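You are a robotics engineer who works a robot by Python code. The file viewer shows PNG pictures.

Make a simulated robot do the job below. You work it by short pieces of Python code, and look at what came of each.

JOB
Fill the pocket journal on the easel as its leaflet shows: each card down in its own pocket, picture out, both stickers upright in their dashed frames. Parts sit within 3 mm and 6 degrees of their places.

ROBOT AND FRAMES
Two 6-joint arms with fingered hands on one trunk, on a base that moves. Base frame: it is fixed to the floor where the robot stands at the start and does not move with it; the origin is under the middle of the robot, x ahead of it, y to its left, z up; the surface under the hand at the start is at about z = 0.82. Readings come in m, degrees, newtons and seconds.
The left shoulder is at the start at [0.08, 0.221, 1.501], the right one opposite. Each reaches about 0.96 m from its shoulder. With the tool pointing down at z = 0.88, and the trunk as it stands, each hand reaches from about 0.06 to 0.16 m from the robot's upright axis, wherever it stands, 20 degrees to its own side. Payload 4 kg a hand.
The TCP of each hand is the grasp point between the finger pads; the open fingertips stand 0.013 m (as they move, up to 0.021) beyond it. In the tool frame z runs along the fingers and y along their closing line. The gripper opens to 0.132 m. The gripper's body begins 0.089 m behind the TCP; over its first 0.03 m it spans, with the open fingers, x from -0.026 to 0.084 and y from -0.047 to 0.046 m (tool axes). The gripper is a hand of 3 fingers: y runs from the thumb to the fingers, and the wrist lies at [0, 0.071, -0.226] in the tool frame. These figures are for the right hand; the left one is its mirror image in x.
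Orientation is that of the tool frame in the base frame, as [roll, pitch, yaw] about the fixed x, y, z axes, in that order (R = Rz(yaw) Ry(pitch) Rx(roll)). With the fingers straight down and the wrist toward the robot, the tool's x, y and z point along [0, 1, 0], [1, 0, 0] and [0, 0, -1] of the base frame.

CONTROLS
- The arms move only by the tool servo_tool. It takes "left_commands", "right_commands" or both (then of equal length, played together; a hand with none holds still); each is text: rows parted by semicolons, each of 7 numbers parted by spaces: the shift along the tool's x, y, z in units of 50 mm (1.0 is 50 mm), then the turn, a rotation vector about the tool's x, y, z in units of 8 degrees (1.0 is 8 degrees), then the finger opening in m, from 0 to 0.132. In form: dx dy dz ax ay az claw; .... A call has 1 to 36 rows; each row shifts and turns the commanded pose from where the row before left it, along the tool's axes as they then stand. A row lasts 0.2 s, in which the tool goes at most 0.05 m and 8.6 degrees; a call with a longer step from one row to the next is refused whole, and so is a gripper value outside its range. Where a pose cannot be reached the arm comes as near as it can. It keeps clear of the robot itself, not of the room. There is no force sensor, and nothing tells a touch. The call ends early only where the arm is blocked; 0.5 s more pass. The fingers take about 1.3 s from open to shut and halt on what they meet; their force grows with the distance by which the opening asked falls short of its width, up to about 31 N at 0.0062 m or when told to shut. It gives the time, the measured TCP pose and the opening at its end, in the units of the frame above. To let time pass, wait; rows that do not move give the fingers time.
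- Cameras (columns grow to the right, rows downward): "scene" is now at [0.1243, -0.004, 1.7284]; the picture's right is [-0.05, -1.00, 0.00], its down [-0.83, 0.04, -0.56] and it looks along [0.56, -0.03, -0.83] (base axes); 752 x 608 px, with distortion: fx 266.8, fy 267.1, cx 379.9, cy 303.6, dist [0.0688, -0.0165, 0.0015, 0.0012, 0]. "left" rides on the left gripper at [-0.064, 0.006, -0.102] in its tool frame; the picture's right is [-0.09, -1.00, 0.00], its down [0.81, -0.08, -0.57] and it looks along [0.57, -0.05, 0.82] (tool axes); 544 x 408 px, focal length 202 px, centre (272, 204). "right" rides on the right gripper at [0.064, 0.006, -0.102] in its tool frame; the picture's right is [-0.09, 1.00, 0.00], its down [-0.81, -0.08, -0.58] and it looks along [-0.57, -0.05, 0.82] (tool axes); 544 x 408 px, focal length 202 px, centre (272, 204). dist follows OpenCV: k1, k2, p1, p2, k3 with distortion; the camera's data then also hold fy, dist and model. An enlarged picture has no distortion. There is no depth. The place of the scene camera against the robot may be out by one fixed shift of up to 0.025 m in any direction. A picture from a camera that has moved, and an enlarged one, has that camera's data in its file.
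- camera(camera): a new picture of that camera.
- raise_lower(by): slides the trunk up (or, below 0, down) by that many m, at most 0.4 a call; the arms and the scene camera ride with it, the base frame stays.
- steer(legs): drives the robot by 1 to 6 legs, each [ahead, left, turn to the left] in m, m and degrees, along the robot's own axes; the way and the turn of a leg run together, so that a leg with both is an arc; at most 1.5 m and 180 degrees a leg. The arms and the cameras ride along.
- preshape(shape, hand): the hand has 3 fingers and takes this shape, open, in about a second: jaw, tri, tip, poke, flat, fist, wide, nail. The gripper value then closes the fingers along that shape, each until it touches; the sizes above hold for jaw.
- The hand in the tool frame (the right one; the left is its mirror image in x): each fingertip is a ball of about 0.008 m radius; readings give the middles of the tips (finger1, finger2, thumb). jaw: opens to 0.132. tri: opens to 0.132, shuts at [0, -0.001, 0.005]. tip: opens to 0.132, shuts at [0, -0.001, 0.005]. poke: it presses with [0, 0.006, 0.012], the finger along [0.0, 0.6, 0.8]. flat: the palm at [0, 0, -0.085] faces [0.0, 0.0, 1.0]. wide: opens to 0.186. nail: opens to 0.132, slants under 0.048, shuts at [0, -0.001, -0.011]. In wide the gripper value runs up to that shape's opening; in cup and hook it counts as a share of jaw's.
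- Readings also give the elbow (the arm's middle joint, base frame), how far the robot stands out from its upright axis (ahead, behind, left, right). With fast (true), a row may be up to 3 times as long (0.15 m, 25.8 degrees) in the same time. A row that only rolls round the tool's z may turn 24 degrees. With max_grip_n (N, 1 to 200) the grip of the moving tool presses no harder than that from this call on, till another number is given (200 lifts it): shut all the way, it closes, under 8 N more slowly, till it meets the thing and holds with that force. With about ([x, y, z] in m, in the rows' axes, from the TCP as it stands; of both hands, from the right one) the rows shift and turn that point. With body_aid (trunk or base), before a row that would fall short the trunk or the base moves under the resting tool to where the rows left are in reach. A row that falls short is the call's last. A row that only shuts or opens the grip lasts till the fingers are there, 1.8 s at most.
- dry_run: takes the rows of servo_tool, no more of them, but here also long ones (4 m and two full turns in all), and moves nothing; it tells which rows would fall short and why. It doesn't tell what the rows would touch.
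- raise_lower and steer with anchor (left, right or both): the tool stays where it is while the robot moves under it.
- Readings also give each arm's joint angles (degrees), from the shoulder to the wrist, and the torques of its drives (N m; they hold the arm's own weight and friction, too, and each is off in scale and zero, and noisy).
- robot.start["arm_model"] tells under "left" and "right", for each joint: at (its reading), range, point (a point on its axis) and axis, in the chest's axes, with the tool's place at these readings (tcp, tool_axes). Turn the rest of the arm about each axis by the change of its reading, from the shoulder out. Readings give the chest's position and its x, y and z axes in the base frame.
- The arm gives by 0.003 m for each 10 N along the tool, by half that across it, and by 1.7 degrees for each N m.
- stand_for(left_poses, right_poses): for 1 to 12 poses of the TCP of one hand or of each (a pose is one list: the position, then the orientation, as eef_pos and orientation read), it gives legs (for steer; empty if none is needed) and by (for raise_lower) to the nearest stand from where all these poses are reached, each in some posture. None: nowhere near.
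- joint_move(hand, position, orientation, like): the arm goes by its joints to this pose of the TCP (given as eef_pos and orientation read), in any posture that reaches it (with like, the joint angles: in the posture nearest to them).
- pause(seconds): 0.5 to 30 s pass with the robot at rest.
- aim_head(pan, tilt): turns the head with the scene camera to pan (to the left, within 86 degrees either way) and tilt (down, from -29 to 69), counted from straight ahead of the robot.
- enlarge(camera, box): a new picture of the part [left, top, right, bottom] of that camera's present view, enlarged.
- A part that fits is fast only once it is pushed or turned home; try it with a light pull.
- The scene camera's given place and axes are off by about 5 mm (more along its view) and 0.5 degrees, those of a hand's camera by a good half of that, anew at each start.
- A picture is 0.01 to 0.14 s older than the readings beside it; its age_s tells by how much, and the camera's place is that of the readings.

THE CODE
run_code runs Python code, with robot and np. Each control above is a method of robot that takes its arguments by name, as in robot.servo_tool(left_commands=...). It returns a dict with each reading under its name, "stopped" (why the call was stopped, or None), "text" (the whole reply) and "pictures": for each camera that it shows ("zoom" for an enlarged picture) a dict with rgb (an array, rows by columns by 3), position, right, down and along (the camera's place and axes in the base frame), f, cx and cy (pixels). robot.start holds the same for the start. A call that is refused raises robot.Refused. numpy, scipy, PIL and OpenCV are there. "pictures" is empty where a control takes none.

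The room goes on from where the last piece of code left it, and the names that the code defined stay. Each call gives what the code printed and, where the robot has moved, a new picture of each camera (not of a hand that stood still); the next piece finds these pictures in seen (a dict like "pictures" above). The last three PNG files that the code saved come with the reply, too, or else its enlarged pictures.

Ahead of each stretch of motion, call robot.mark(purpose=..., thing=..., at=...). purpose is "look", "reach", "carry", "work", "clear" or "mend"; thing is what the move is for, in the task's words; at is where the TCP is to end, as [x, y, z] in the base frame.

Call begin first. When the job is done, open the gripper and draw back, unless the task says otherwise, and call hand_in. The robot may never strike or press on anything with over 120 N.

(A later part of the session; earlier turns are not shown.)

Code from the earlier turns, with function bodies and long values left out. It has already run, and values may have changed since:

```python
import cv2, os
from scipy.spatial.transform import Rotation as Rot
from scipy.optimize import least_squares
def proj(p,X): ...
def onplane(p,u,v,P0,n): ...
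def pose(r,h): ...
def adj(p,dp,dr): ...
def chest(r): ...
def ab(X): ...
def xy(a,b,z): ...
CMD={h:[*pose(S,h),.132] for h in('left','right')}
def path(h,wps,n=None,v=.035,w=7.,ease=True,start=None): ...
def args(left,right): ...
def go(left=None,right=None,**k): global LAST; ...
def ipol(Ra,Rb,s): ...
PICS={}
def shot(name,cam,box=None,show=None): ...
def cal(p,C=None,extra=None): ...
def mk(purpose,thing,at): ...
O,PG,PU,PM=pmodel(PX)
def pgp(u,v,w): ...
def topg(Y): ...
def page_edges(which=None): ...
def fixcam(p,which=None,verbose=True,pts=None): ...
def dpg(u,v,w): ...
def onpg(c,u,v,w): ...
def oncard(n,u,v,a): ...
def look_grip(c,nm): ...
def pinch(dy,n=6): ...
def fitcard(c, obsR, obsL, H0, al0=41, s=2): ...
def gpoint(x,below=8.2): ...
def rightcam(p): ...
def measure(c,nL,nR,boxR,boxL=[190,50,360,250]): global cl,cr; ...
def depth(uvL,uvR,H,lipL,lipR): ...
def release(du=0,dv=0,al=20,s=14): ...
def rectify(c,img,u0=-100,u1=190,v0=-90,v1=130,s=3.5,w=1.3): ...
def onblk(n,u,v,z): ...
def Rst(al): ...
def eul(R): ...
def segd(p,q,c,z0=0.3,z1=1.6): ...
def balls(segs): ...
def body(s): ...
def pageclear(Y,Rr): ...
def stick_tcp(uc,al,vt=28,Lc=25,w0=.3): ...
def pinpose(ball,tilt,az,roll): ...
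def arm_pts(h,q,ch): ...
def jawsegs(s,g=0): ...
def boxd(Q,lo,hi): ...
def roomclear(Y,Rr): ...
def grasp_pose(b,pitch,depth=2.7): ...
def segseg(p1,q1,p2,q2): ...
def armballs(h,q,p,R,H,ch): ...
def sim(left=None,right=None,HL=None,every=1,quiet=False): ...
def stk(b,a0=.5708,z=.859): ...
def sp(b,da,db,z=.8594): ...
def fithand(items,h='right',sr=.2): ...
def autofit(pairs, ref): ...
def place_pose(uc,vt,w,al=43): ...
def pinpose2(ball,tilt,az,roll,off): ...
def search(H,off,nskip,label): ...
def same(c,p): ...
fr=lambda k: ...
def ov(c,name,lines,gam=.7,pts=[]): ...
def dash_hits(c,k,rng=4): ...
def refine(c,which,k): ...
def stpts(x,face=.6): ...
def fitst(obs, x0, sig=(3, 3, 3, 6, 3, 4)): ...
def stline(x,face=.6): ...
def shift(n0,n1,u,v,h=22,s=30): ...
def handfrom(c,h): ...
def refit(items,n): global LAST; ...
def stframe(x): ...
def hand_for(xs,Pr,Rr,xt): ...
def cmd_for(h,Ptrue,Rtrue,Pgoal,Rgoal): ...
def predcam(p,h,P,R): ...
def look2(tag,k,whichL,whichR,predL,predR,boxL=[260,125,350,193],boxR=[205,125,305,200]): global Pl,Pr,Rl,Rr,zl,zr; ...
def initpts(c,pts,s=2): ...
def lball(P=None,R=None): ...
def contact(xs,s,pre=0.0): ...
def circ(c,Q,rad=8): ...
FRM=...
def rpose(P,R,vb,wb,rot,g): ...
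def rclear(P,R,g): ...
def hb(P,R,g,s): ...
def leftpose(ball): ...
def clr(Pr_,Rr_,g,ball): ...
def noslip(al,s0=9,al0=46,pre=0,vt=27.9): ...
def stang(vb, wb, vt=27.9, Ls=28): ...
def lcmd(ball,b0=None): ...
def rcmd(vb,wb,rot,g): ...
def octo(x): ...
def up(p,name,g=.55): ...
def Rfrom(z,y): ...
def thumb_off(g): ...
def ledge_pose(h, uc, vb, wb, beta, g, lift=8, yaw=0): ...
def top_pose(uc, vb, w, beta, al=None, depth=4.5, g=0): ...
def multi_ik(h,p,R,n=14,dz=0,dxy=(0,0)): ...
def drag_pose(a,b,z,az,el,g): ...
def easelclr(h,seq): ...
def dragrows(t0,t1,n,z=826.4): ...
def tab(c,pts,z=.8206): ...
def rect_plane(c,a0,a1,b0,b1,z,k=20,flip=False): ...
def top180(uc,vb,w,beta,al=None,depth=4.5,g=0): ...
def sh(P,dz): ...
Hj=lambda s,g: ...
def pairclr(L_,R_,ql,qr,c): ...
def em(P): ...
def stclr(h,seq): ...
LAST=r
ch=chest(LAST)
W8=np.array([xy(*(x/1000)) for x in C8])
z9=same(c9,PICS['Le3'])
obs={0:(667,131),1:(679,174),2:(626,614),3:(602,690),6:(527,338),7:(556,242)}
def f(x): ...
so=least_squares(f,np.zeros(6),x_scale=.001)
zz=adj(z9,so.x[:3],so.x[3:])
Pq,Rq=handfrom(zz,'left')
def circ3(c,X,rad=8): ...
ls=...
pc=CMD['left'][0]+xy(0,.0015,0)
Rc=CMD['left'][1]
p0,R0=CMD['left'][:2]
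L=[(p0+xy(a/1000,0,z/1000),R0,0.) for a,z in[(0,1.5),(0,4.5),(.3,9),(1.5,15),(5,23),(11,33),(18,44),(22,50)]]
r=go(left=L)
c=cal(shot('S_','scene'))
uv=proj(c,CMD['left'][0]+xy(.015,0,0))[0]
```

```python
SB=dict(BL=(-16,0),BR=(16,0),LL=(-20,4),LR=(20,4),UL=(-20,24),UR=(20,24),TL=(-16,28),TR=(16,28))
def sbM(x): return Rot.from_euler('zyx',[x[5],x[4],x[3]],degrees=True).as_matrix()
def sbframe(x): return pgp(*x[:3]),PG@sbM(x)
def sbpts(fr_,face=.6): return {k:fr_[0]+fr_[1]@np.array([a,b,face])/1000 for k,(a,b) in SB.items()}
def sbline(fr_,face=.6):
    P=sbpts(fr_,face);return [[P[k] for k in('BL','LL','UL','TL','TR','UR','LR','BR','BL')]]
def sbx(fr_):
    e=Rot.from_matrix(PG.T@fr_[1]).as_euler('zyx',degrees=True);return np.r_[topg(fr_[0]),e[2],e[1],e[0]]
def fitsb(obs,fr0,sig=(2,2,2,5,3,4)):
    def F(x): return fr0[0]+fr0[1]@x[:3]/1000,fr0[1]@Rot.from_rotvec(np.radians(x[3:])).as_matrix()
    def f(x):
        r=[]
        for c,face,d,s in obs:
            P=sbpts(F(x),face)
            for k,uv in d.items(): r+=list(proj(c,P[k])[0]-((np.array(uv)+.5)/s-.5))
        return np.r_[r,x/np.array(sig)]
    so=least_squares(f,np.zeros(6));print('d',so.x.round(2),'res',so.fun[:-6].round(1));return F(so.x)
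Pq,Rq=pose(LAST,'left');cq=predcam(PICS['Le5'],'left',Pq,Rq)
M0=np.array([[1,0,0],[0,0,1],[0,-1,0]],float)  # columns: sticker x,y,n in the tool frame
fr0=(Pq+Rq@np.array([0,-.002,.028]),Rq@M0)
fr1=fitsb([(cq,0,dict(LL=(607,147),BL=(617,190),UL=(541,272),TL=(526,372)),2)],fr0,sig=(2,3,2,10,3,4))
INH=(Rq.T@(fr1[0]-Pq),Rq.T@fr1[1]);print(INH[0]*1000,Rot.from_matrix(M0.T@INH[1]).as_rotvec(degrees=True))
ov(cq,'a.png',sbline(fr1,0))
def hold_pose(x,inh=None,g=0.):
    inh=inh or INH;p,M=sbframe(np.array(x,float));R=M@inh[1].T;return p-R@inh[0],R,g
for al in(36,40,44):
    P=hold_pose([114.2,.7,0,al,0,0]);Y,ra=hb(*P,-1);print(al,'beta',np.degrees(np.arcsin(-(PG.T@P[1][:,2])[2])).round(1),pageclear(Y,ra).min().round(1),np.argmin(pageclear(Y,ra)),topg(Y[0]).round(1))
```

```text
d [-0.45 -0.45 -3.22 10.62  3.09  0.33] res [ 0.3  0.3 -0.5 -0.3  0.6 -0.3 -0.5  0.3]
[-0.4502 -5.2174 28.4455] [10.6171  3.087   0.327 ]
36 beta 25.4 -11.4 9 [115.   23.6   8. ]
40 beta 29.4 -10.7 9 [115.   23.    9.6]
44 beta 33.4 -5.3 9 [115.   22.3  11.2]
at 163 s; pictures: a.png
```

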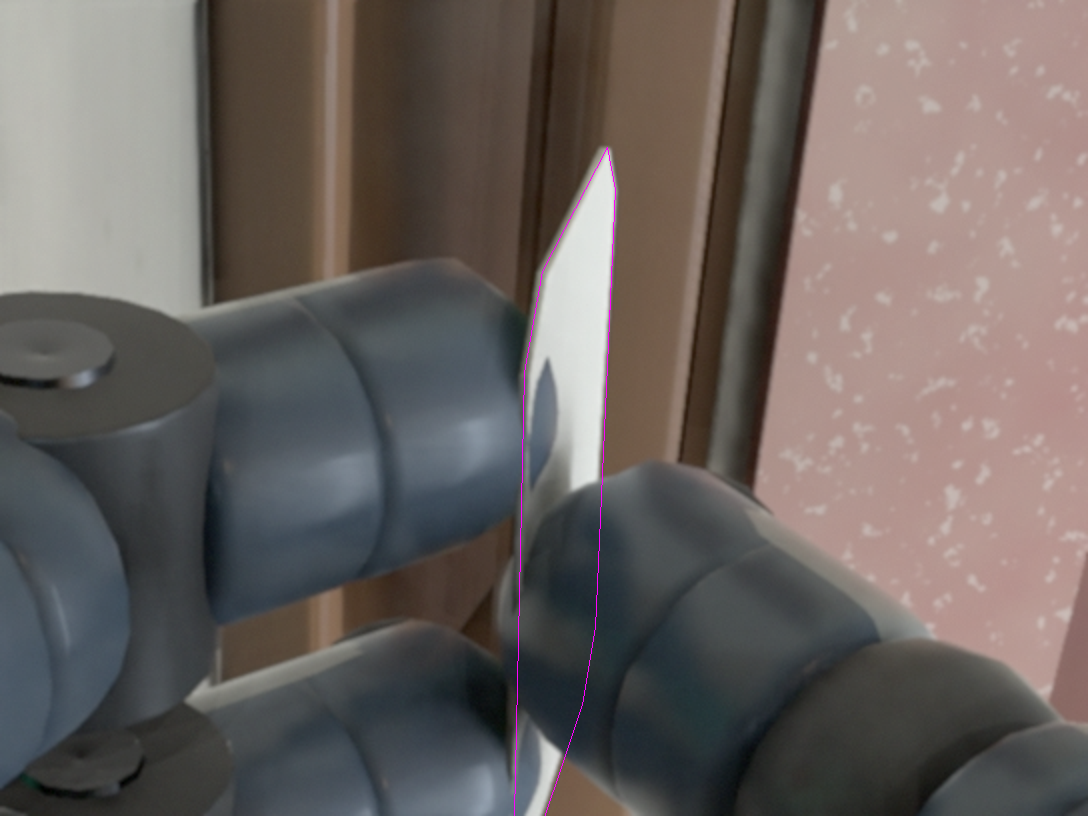

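```python
def jawsegs(s,g=0):
    h=g*500;S_=[((0,-8.5-h,4),(0,-18.5-h*.85,-15),9,9.5),((0,-18.5-h*.85,-15),(0,-37.5-h*.5,-42),9.5,11.5),((0,-37.5-h*.5,-42),(0,-32,-89),11.5,13)]
    for x in(-12,12): S_+=[((x,7.5+h,5),(x,24+h*.85,-13),8,10),((x,24+h*.85,-13),(x,39+h*.5,-43),10,12),((x,39+h*.5,-43),(x,32,-89),12,13)]
    return S_+body(s)
def thumb_off(g): return np.array([0,-9-g*500,4.0])/1000
GR=.04
def Led(u,v,w,beta=40,lift=20,yaw=0): return ledge_pose('right',u,v,w,beta,GR,lift,yaw)
for al in(51,53,55):
    P=hold_pose([114.2,2,0,al,0,0]);Y,ra=hb(*P,-1);Q=Led(114.2,-3.2,9);Y2,r2=hb(*Q,1)
    print(al,'beta',np.degrees(np.arcsin(-(PG.T@P[1][:,2])[2])).round(1),pageclear(Y,ra).min().round(1),topg(Y[0]).round(1),'R',pageclear(Y2,r2)[1:].min().round(1),pairclr(P,Q,[-41,25,0,94,-45,-85,-131],[2,-9,0,89,109,-56,-36],ch))
Lg=hold_pose([114.2,9,7,54,0,0]);Rg_=Led(114.2,-10,17)
L=path('left',[(xy(.585,-.435,.93),ipol(CMD['left'][1],Lg[1],.5),0.),(Lg[0]+dpg(0,8,14),ipol(CMD['left'][1],Lg[1],.93),0.),Lg],v=.022,w=6)
R=[tuple(CMD['right'])]*4
R+=path('right',[(Rg_[0]+dpg(25,-22,35),ipol(CMD['right'][1],Rg_[1],.75),.05),Rg_],n=len(L)-3)
sim(L,R,every=2);print(easelclr('left',L)[0],easelclr('right',R)[0])
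print([topg(p+R_@INH[0]).round(0)[1:] for p,R_,g in L])
print(robot.dry_run(**args(L,R))['text'][:300])
```

```text
51 beta 40.4 3.9 [115.1  22.7  13.4] R 3.0 (7, array([ -39.,   27.,    0.,   93.,  -39.,  -87., -136.]), array([ -7., -10.,   0.,  89., 117., -43., -49.]), np.float64(0.0), np.float64(0.0))
53 beta 42.4 5.1 [115.1  22.2  14.1] R 3.0 (7, array([ -39.,   26.,    0.,   94.,  -41.,  -86., -135.]), array([ -7., -10.,   0.,  89., 117., -43., -49.]), np.float64(0.0), np.float64(0.0))
55 beta 44.4 5.8 [115.1  21.7  14.8] R 3.0 (7, array([ -40.,   25.,    0.,   94.,  -43.,  -84., -135.]), array([ -7., -10.,   0.,  89., 117., -43., -49.]), np.float64(0.0), np.float64(0.0))
row, arm-arm, Lpage, Rpage, Rtable, Rblock, Lmargin, Rmargin, ikerr
[[  0  57  64 477  96 423  29  36   0]
 [  2  48  64 477  96 423  35  36   0]
 [  4  79  42 499  94 415  39  37   0]
 [  6  60  41  52  83 363  38  41   0]
 [  8  43  38  40  64 313  33  46   0]
 [ 10  31  15  26  48 275  29  50   0]
 [ 12  16  11   8  37 256  29  47   0]]
min [  0.   16.   10.6   8.2  36.8 256.5  28.7  36.1   0. ] ql [ -40.   26.    0.   95.  -42.  -86. -136.] qr [ -6. -12.   0.  90. 117. -44. -50.]
[ 43.  44.  44.  45.  49.  57.  68.  85. 101. 110. 103.  97.] [75. 75. 75. 75. 70. 61. 57. 53. 50. 47. 42. 38. 35.]
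[array([-105.,   49.]), array([-99.,  50.]), array([-89.,  51.]), array([-78.,  50.]), array([-67.,  49.]), array([-54.,  47.]), array([-37.,  44.]), array([-15.,  38.]), array([ 5., 31.]), array([17., 22.]), array([14., 12.]), array([9., 7.])]
every row is in reach
left fingertips at the last pose, as now bent (base frame): [[0.763, -0.215, 0.969], [0.769, -0.238, 0.968], [0.778, -0.223, 0.974]]
right fingertips at the last pose, as now bent (base frame): [[0.761, -0.307, 0.961], [0.771, -0.31, 0.939], [0.763, -0.204, 0.931]]
at 163 s; pictures: scene
```

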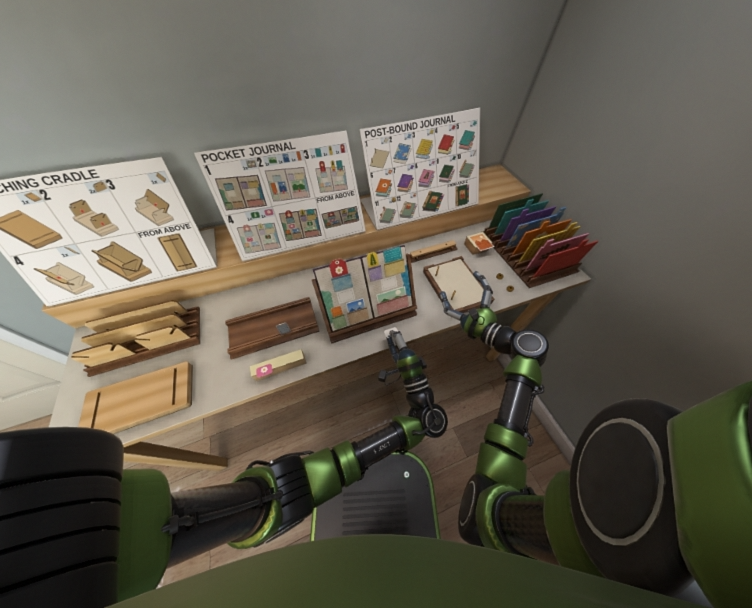

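```python
offL=np.array([-.0015,.0023,.001])
L=[(p-offL*(i+1)/len(L),R_,g) for i,(p,R_,g) in enumerate(L)]
mk('carry','green fern sticker',L[-1][0])
r=go(left=L,right=R);print(r['left_fingertips'],r['right_fingertips'])
fl=shot('Lf11','left');fr_=shot('Rf11','right')
cl=fixcam(fl,['pu','ye','pk','br']);cr=fixcam(fr_,['pu','ye','pk','br'])
for c in(cl,cr): print(proj(c,pgp(114.2,10,5)))
```

```text
left abz [ 0.6635 -0.4551  0.9729] err mm [-1.2  2.6 -0. ] deg [-0.04  0.16 -0.04] grip 0.0 q [-40.5, 26.0, 0.0, 95.9, -42.3, -86.8, -135.9]
right abz [ 0.6428 -0.4794  0.9386] err mm [-2.2  1.2 -0.9] deg [-0.34  0.23  0.18] grip 0.0396 q [-6.2, -12.5, 0.0, 90.9, 117.0, -43.8, -49.5]
stopped None t 165.9
[[-0.0126, 0.0074, 0.0051], [0.0116, 0.005, 0.0055], [0.0005, -0.0084, 0.0024]] [[0.0121, 0.027, 0.0043], [-0.0126, 0.0283, 0.0048], [0.0003, -0.029, 0.0049]]
cam fix [-0.4 -0.4 -0.4] [-0.12  0.03  0.26] n 183 med px 0.4819704998528602
cam fix [ 1.5  0.  -1.1] [0.01 0.04 0.  ] n 196 med px 0.19047094751864874
[[277.6894 170.8422]]
[[225.829 168.846]]
at 166 s; pictures: scene, right, left
```

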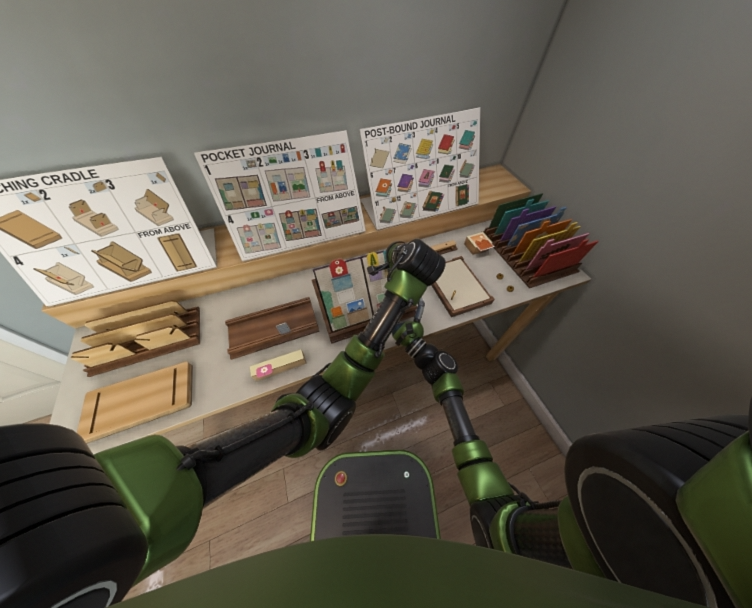

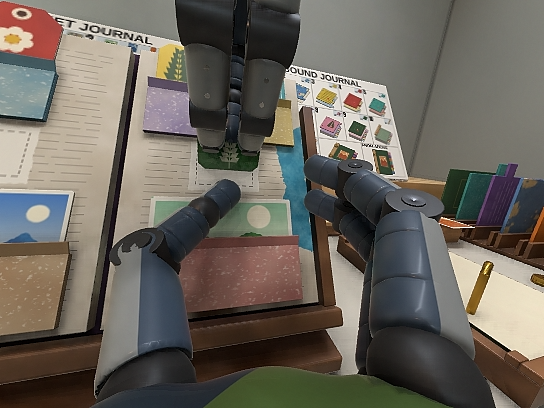

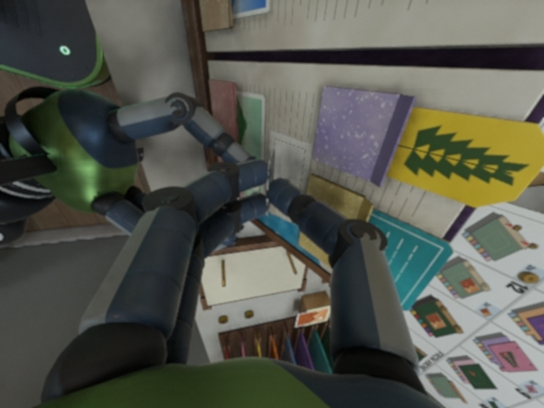

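```python
BL_=[225,120,335,202];BR_=[178,130,278,205]
a=shot('Lh1','left',BL_);b=shot('Rh1','right',BR_)
zl=refine(same(cl,a),['pu','pk'],'fR');zr=refine(same(cr,b),['pu','pk','ye'],'fR')
Pl,Rl=handfrom(zl,'left');Pr,Rr=handfrom(zr,'right')
frp=(Pl+Rl@INH[0],Rl@INH[1]);print(sbx(frp).round(2),topg(Pr+Rr@thumb_off(GR)))
ov(zl,'a.png',sbline(frp,0)+FRM+circ3(zl,Pr+Rr@thumb_off(GR),9))
ov(zr,'b.png',sbline(frp)+FRM+circ3(zr,Pr+Rr@thumb_off(GR),9))
ov(zr,'c.png',[])
```

```text
refine [-0.5  0.1  0.5] [0.04 0.   0.17] 73 59
refine [-1.4 -0.3  0.7] [-0.09  0.04 -0.01] 19 60
[115.82   9.63   6.8   53.85   0.47  -0.11] [113.941  -12.536   18.1753]
at 166 s; pictures: a.png, b.png, c.png
```

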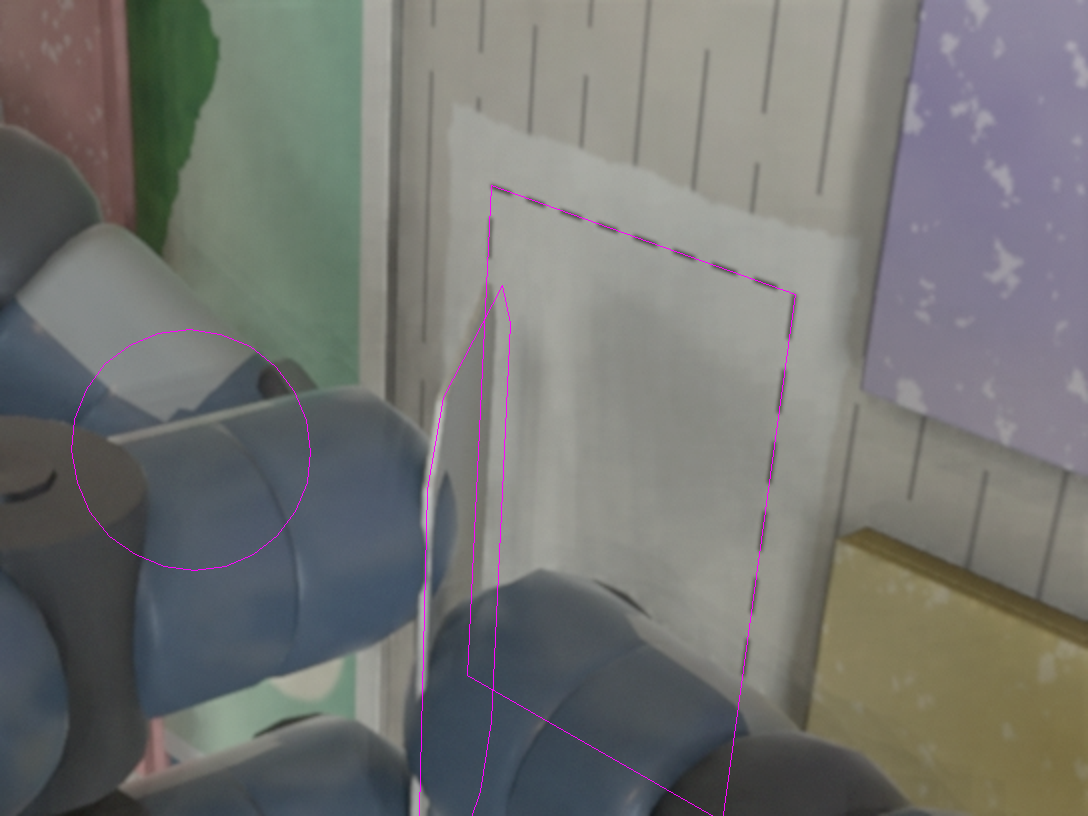

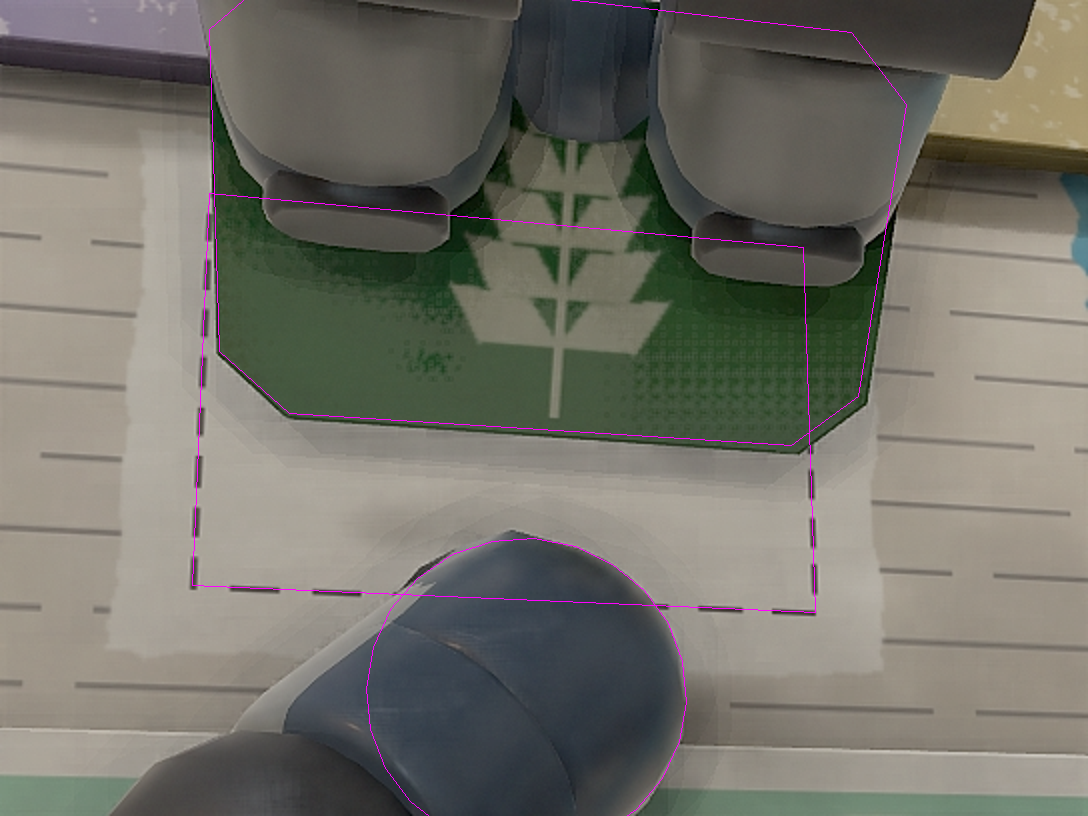

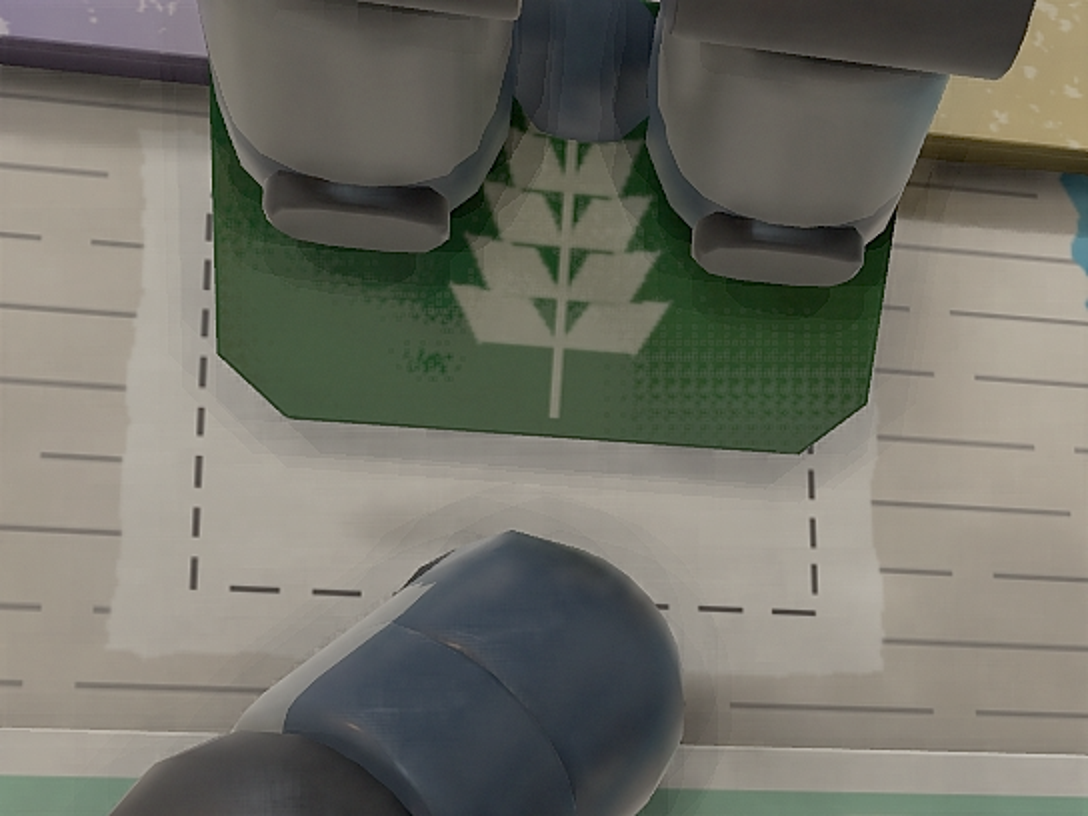

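```python
frs=fitsb([(zr,.6,dict(LL=(217,354),BL=(289,417),BR=(799,453),LR=(867,404)),2),(zl,0,dict(LL=(489,280),UL=(439,396)),2)],frp,sig=(2,2,2,3,3,3))
print(sbx(frs).round(2))
INH=(Rl.T@(frs[0]-Pl),Rl.T@frs[1]);print(INH[0]*1000,Rot.from_matrix(M0.T@INH[1]).as_rotvec(degrees=True))
def goal_cmd(h,Ptrue,Rtrue,G):
    p,R=cmd_for(h,Ptrue,Rtrue,G[0],G[1]);return (p,R,G[2])
GLf=hold_pose([114.2,3.6,1.2,52.5,0,0]);GRt=Led(114.2,-3.6,11.0)
L=path('left',[goal_cmd('left',Pl,Rl,GLf)],n=5);R=path('right',[goal_cmd('right',Pr,Rr,GRt)],n=5)
Y,ra=hb(*GLf,-1);print(pageclear(Y,ra).min(),pairclr(GLf,GRt,LAST['left_joint angles'],LAST['right_joint angles'],chest(LAST))[0])
mk('carry','green fern sticker',L[-1][0])
r=go(left=L,right=R);print(r['left_fingertips'],r['right_fingertips'])
def look3(tag,k,PL,PR,wl=['pu','pk'],wr=['pu','pk','ye'],bl=None,br=None):
    global zl,zr,Pl,Rl,Pr,Rr,frp,TB
    a=shot('L'+tag,'left',bl or BL_);b=shot('R'+tag,'right',br or BR_)
    zl=predcam(a,'left',*PL[:2]);zr=predcam(b,'right',*PR[:2])
    for _ in range(2): zl=refine(zl,wl,k);zr=refine(zr,wr,k)
    Pl,Rl=handfrom(zl,'left');Pr,Rr=handfrom(zr,'right');TB=Pr+Rr@thumb_off(GR)
    frp=(Pl+Rl@INH[0],Rl@INH[1]);print('sticker by hand',sbx(frp).round(2),'thumb',topg(TB).round(2))
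look3('h2','fR',GLf,GRt)
ov(zl,'a.png',sbline(frp,0)+FRM+circ3(zl,TB,9))
ov(zr,'b.png',sbline(frp)+FRM+circ3(zr,TB,9))
```

```text
d [-0.01  0.59  1.88 -1.95 -2.44  0.71] res [ 0.3 -0.1 -0.5  0.4 -0.7  0.4 -0.8 -0.3 -0.1  2.4 -0.  -0.7]
[115.83   8.46   8.38  51.92  -1.97   0.58]
[-0.356  -3.268  28.2122] [8.6943 0.5849 0.8638]
4.641355035526161 8
left abz [ 0.6669 -0.4546  0.966 ] err mm [-1.1  1.7  1. ] deg [ 0.01  0.28 -0.1 ] grip 0.0 q [-40.4, 25.7, 0.0, 94.6, -43.7, -86.4, -133.7]
right abz [ 0.6531 -0.4793  0.9434] err mm [-2.5  1.4 -0.1] deg [0.03 0.05 0.57] grip 0.0398 q [-6.7, -10.9, 0.0, 89.7, 117.8, -43.6, -49.8]
stopped None t 167.4
[[-0.0126, 0.0074, 0.0051], [0.0116, 0.005, 0.0055], [0.0005, -0.0084, 0.0024]] [[0.0121, 0.027, 0.0043], [-0.0126, 0.0283, 0.0048], [0.0003, -0.029, 0.0049]]
refine [-0.3  0.1 -1. ] [ 0.34 -0.   -0.07] 44 51
refine [-0.1  0.3  0.7] [ 0.02 -0.01  0.02] 9 27
refine [-0.1 -0.1 -0.2] [-0.02 -0.03  0.11] 44 50
refine [0. 0. 0.] [ 0.01  0.02 -0.01] 9 28
sticker by hand [113.44   2.34   0.52  52.63  -0.08  -0.29] thumb [113.78  -2.95  11.37]
at 167 s; pictures: scene, right, left, a.png, b.png
```

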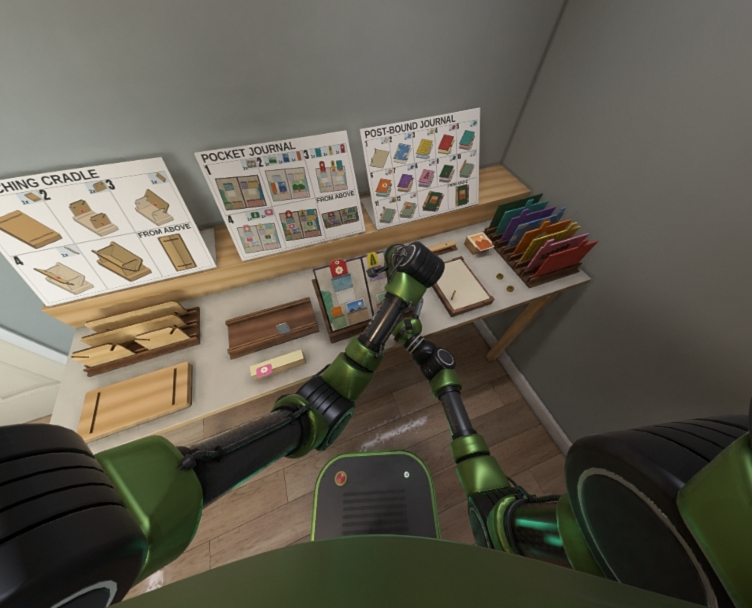

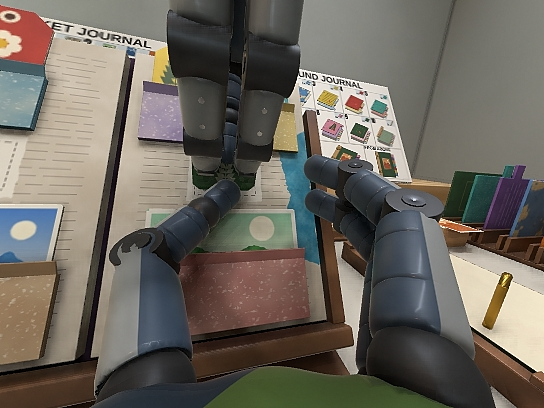

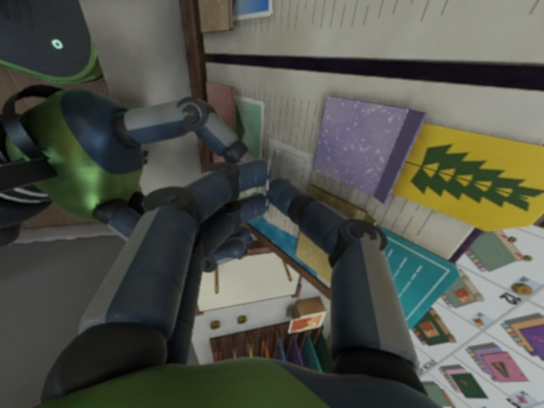

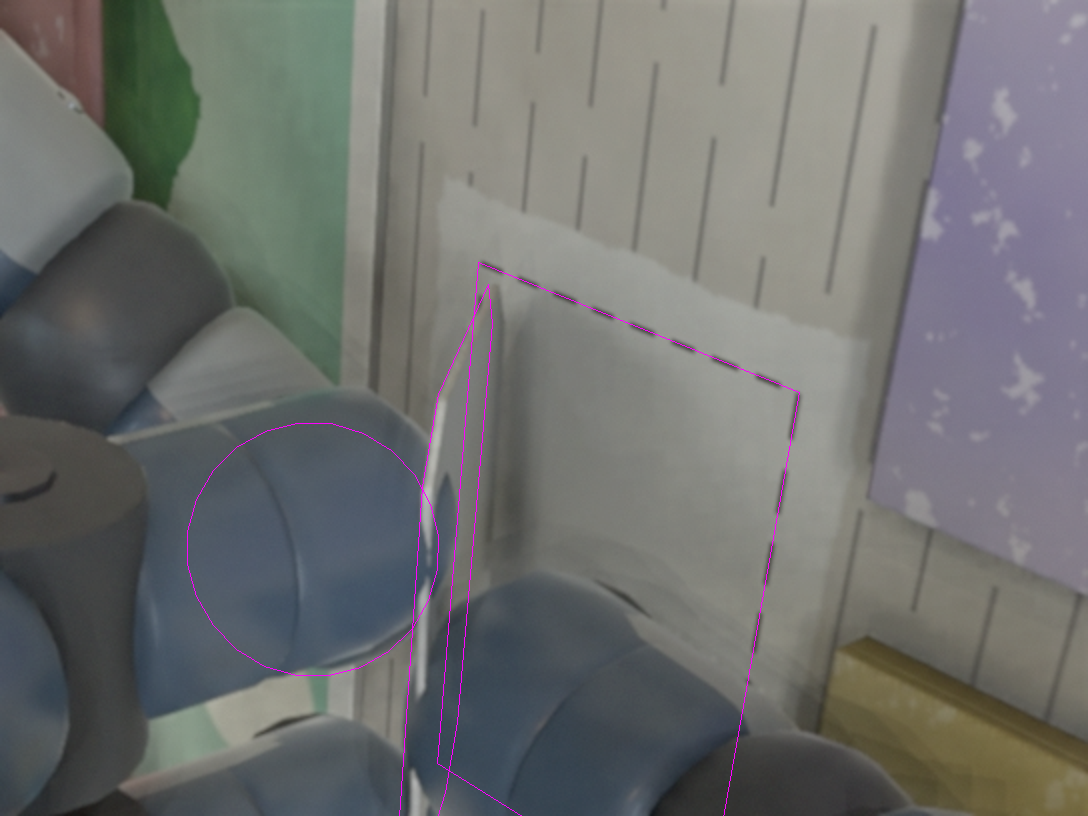

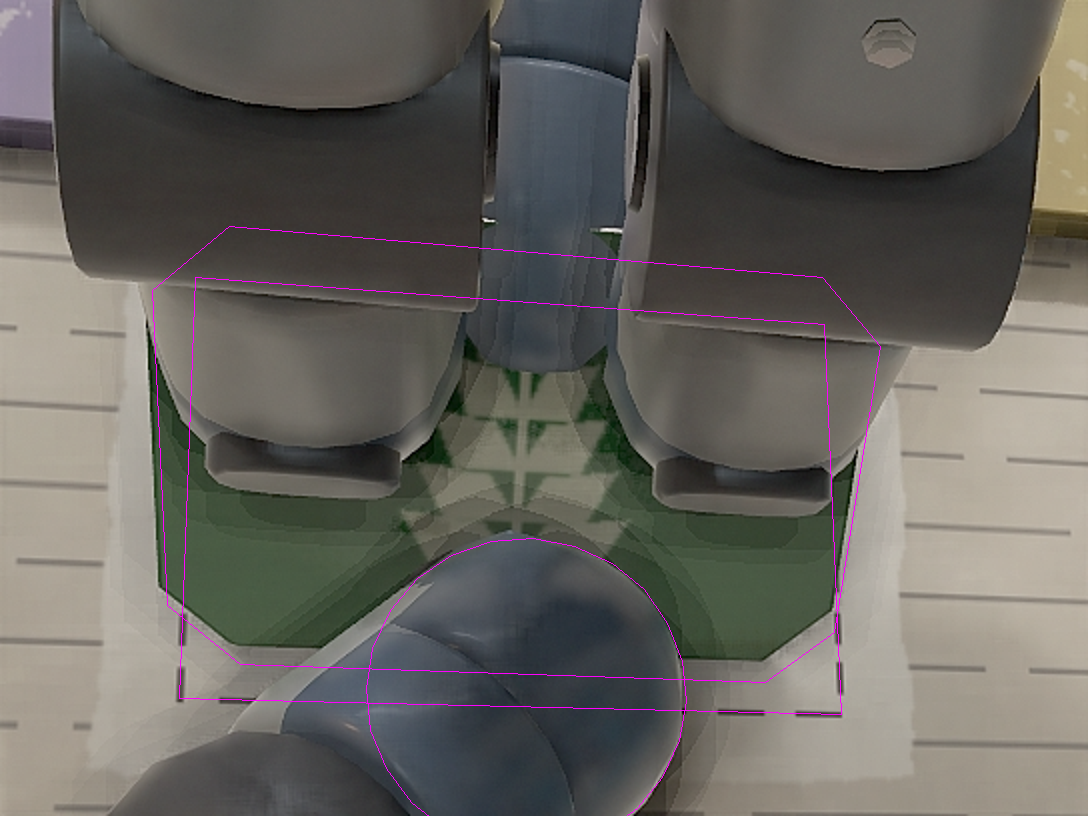

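```python
frs=fitsb([(zr,.6,dict(LL=(160,587),BL=(234,645),BR=(762,660),LR=(832,610)),2),(zl,0,dict(LL=(497,284),UL=(444,397)),2)],frp,sig=(2,2,2,3,3,3))
print(sbx(frs).round(2))
frs1=fitsb([(zr,.6,dict(LL=(160,587),BL=(234,645),BR=(762,660),LR=(832,610)),2)],frp,sig=(2,2,2,1,1,2))
print(sbx(frs1).round(2))
for w in(0,.6,1.2,2): print(w,[topg(onplane(zr,*((np.array(o)+.5)/2-.5),pgp(0,0,w),PG[:,2])).round(1) for o in[(234,645),(762,660)]])
print(topg(zr['position']),topg(zl['position']))
p=shot('Rh2b','right',[192,165,260,216]);Rh2b=p
```

```text
d [-0.34  1.08 -0.73  0.36  0.34  0.21] res [ 0.7 -0.5  0.7 -0.1 -0.5  0.2 -1.   0.2 -0.6  0.9  0.1 -0.9]
[113.11   3.58   0.94  52.99   0.26  -0.08]
d [-0.36  1.38 -0.25  0.13  0.11  0.48] res [-0.1 -0.3  0.2  0.3  0.2  0.2 -0.3 -0.1]
[113.09   3.37   1.47  52.76   0.03   0.2 ]
0 [array([96.9,  3.5, -0. ]), array([129.4,   3.6,  -0. ])]
0.6 [array([97. ,  3.3,  0.6]), array([129.3,   3.4,   0.6])]
1.2 [array([97. ,  3.1,  1.2]), array([129.2,   3.2,   1.2])]
2 [array([97.1,  2.8,  2. ]), array([129. ,   2.9,   2. ])]
[105.8407 -43.3629 134.5013] [50.5502 95.0738 96.9131]
at 167 s; pictures: 346_zoom.png
```

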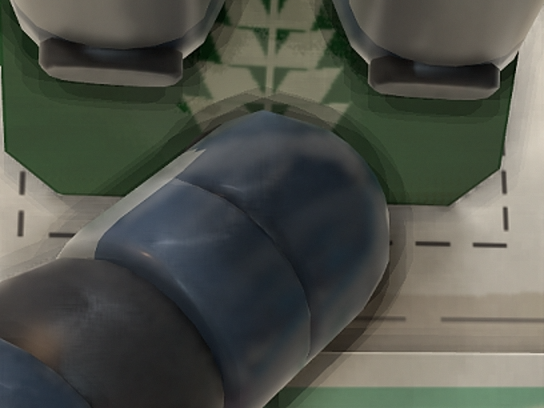

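```python
INH=(Rl.T@(frs[0]+dpg(0,-.1,.2)-Pl),Rl.T@frs[1])
dL=dpg(1.1,-.2,-.7);dR=dpg(.5,-.4,-2.1)
L=path('left',[(CMD['left'][0]+dL,CMD['left'][1],0.)],n=4);R=path('right',[(CMD['right'][0]+dR,CMD['right'][1],GR)],n=4)
PLp=(Pl+dL,Rl);PRp=(Pr+dR,Rr);tb0=topg(TB);print('want',topg(TB+dR))
r=go(left=L,right=R);print(r['right_fingertips'])
look3('h3','fR',PLp,PRp)
ov(zr,'b.png',sbline(frp)+FRM+circ3(zr,TB,9))
def shift_of(a,b,box):
    x0,y0,x1,y1=box;A=cv2.cvtColor(a['rgb'],cv2.COLOR_RGB2GRAY).astype(np.float32);B=cv2.cvtColor(b['rgb'],cv2.COLOR_RGB2GRAY).astype(np.float32)
    A=cv2.GaussianBlur(A,(0,0),1);B=cv2.GaussianBlur(B,(0,0),1)
    res=cv2.matchTemplate(B[y0-12:y1+12,x0-12:x1+12],A[y0:y1,x0:x1],cv2.TM_CCOEFF_NORMED);j,i=np.unravel_index(res.argmax(),res.shape)
    f=lambda m,c,p:0.5*(m-p)/(m-2*c+p)
    try: return round(i-12+f(res[j,i-1],res[j,i],res[j,i+1]),2),round(j-12+f(res[j-1,i],res[j,i],res[j+1,i]),2),round(float(res.max()),3)
    except: return i-12,j-12
print('thumb in own camera',shift_of(PICS['Rh2'],PICS['Rh3'],(150,300,270,392)),shift_of(PICS['Rh1'],PICS['Rh2'],(150,330,270,392)))
```

```text
want [114.284   -3.345    9.2691]
left abz [ 0.6652 -0.4547  0.9653] err mm [-3.5  2.   0.8] deg [0.01 0.28 0.  ] grip 0.0 q [-40.4, 25.9, 0.0, 94.1, -43.8, -86.3, -133.4]
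right abz [ 0.6534 -0.479   0.9435] err mm [-4.   1.7  1.4] deg [-0.27 -0.15  0.53] grip 0.0396 q [-6.7, -10.7, 0.0, 89.5, 117.7, -43.5, -49.9]
stopped None t 169.7
[[0.0121, 0.027, 0.0043], [-0.0126, 0.0283, 0.0048], [-0.0005, -0.0284, 0.0038]]
refine [ 0.2 -0.4 -2. ] [ 0.   -0.04  0.01] 45 17
refine [0.  0.2 0.1] [-0.01 -0.02  0.02] 8 6
refine [ 0.3 -0.3 -0.9] [ 0.03 -0.06  0.04] 49 17
refine [-2.2 -0.2  0.1] [-0.01 -0.   -0.01] 10 9
sticker by hand [115.     1.14  -1.48  53.1    0.31  -0.1 ] thumb [113.59  -4.2   11.2 ]
thumb in own camera (np.float64(2.69), np.float64(-0.32), 0.947) (np.float64(-0.87), np.float64(-0.2), 0.807)
at 170 s; pictures: scene, b.png
```

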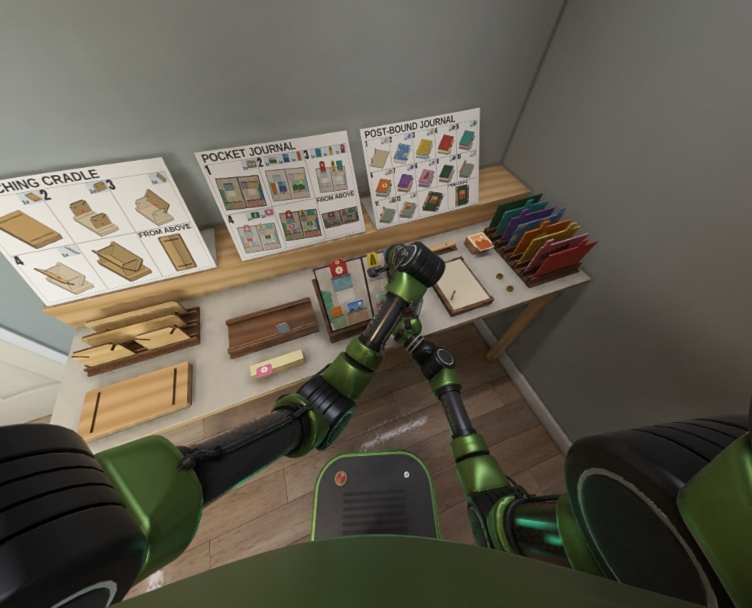

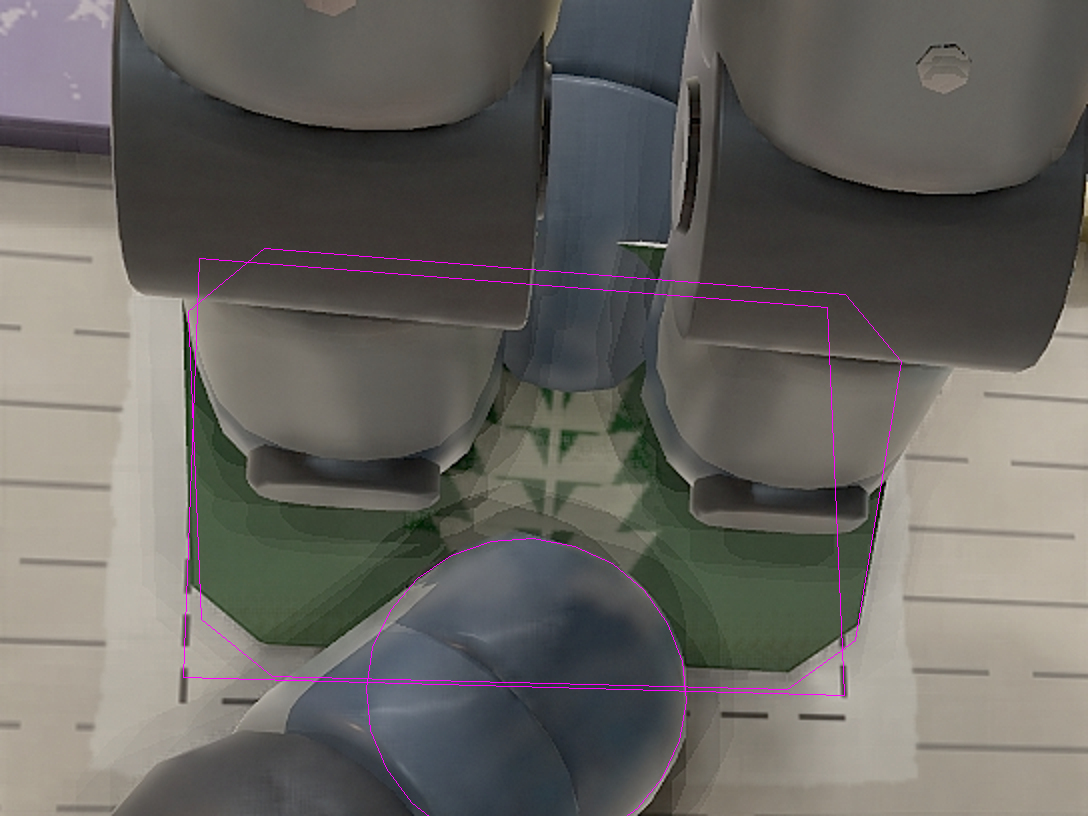

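```python
zr=predcam(PICS['Rh3'],'right',*[PRp[0]-dR,PRp[1]]);zr=initpts(zr,{'fRBL':(183,701),'fRBR':(843,717)})
zr=refine(zr,['pu','pk','ye'],'fR');Pr,Rr=handfrom(zr,'right');TB=Pr+Rr@thumb_off(GR);print('thumb',topg(TB))
zl=predcam(PICS['Lh3'],'left',*PLp)
ov(zl,'a.png',FRM)
ov(zr,'b.png',FRM+circ3(zr,TB,9))
print(LAST['right_joint torques'],LAST['left_joint torques'])
up(shot('Lh3w','left',[190,110,330,215]),'c.png',.6)
```

```text
refine [ 0.5  0.2 -0. ] [-0.16  0.01  0.01] 8 25
thumb [113.5881  -2.7484  11.1073]
[-1.17, 7.19, -1.11, 7.07, 0.33, -0.18, 0.29] [-1.15, 20.41, 0.11, 9.71, -0.5, 0.75, 0.08]
at 170 s; pictures: a.png, b.png, c.png
```

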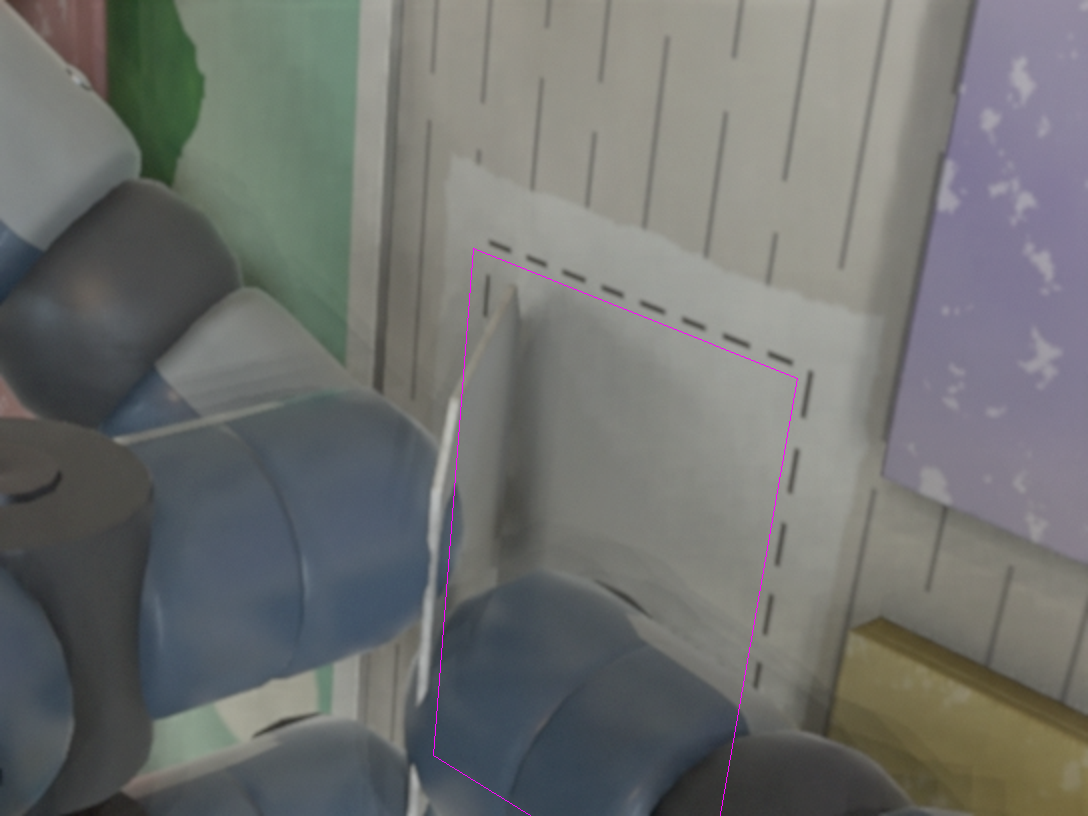

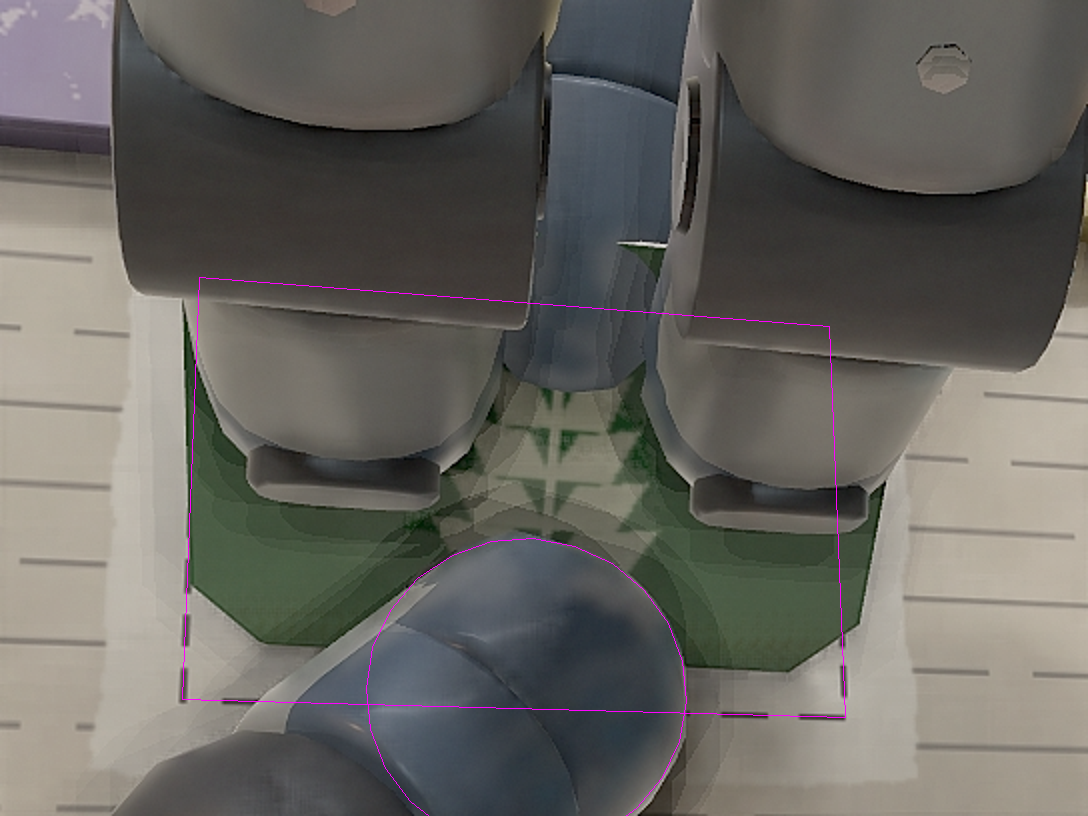

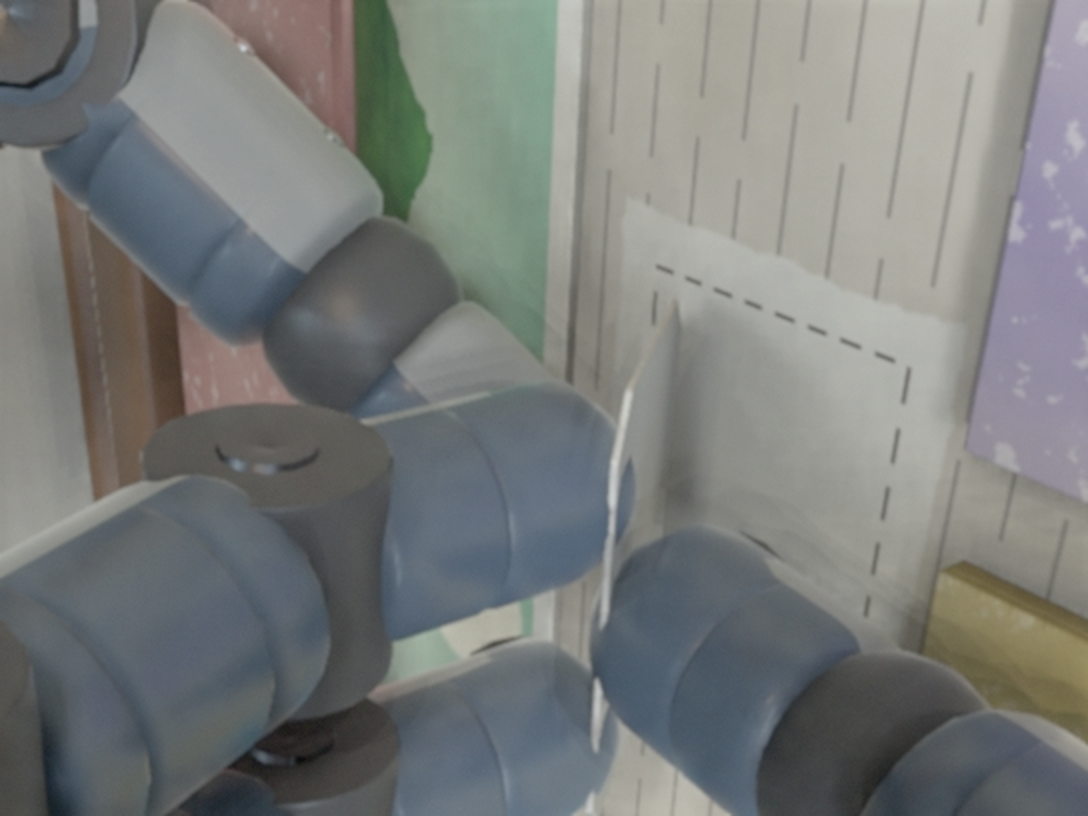

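```python
zl=initpts(predcam(PICS['Lh3'],'left',*PLp),{'fRBL':(488,242),'fRTL':(811,369)});zl=refine(zl,['pu','pk'],'fR');Pl,Rl=handfrom(zl,'left')
print(sbx((Pl+Rl@INH[0],Rl@INH[1])).round(2))
p0,R0=CMD['right'][:2]
R=[(p0+dpg(du,dv,dw),R0,GR) for du,dv,dw in[(0,-.8,1.6),(0.2,-2.2,2.0),(.4,-2.8,1.0),(.4,-2.8,0)]]
r=go(right=R);print(r['right_fingertips'],r['right_joint torques'])
b=shot('Rh4','right',BR_);a=shot('Lh4','left',BL_);up(b,'b.png',.7);up(a,'a.png',.7)
print('thumb in own camera',shift_of(PICS['Rh2'],PICS['Rh4'],(150,300,270,392)))
```

```text
refine [-0.3 -0.   0.2] [-0.01 -0.01  0.12] 42 52
[114.36   3.47   2.01  52.99   0.37  -0.12]
right abz [ 0.6519 -0.4798  0.9423] err mm [-4.   1.3  2.6] deg [-0.08 -0.44  0.39] grip 0.0411 q [-6.7, -10.7, 0.0, 89.2, 118.3, -43.8, -50.6]
stopped None t 171.0
[[0.0121, 0.027, 0.0043], [-0.0126, 0.0283, 0.0048], [0.0005, -0.0292, 0.004]] [-1.56, 5.24, -0.72, 5.21, 0.19, -0.01, 0.47]
thumb in own camera (np.float64(-8.6), np.float64(1.03), 0.918)
at 171 s; pictures: scene, b.png, a.png
```

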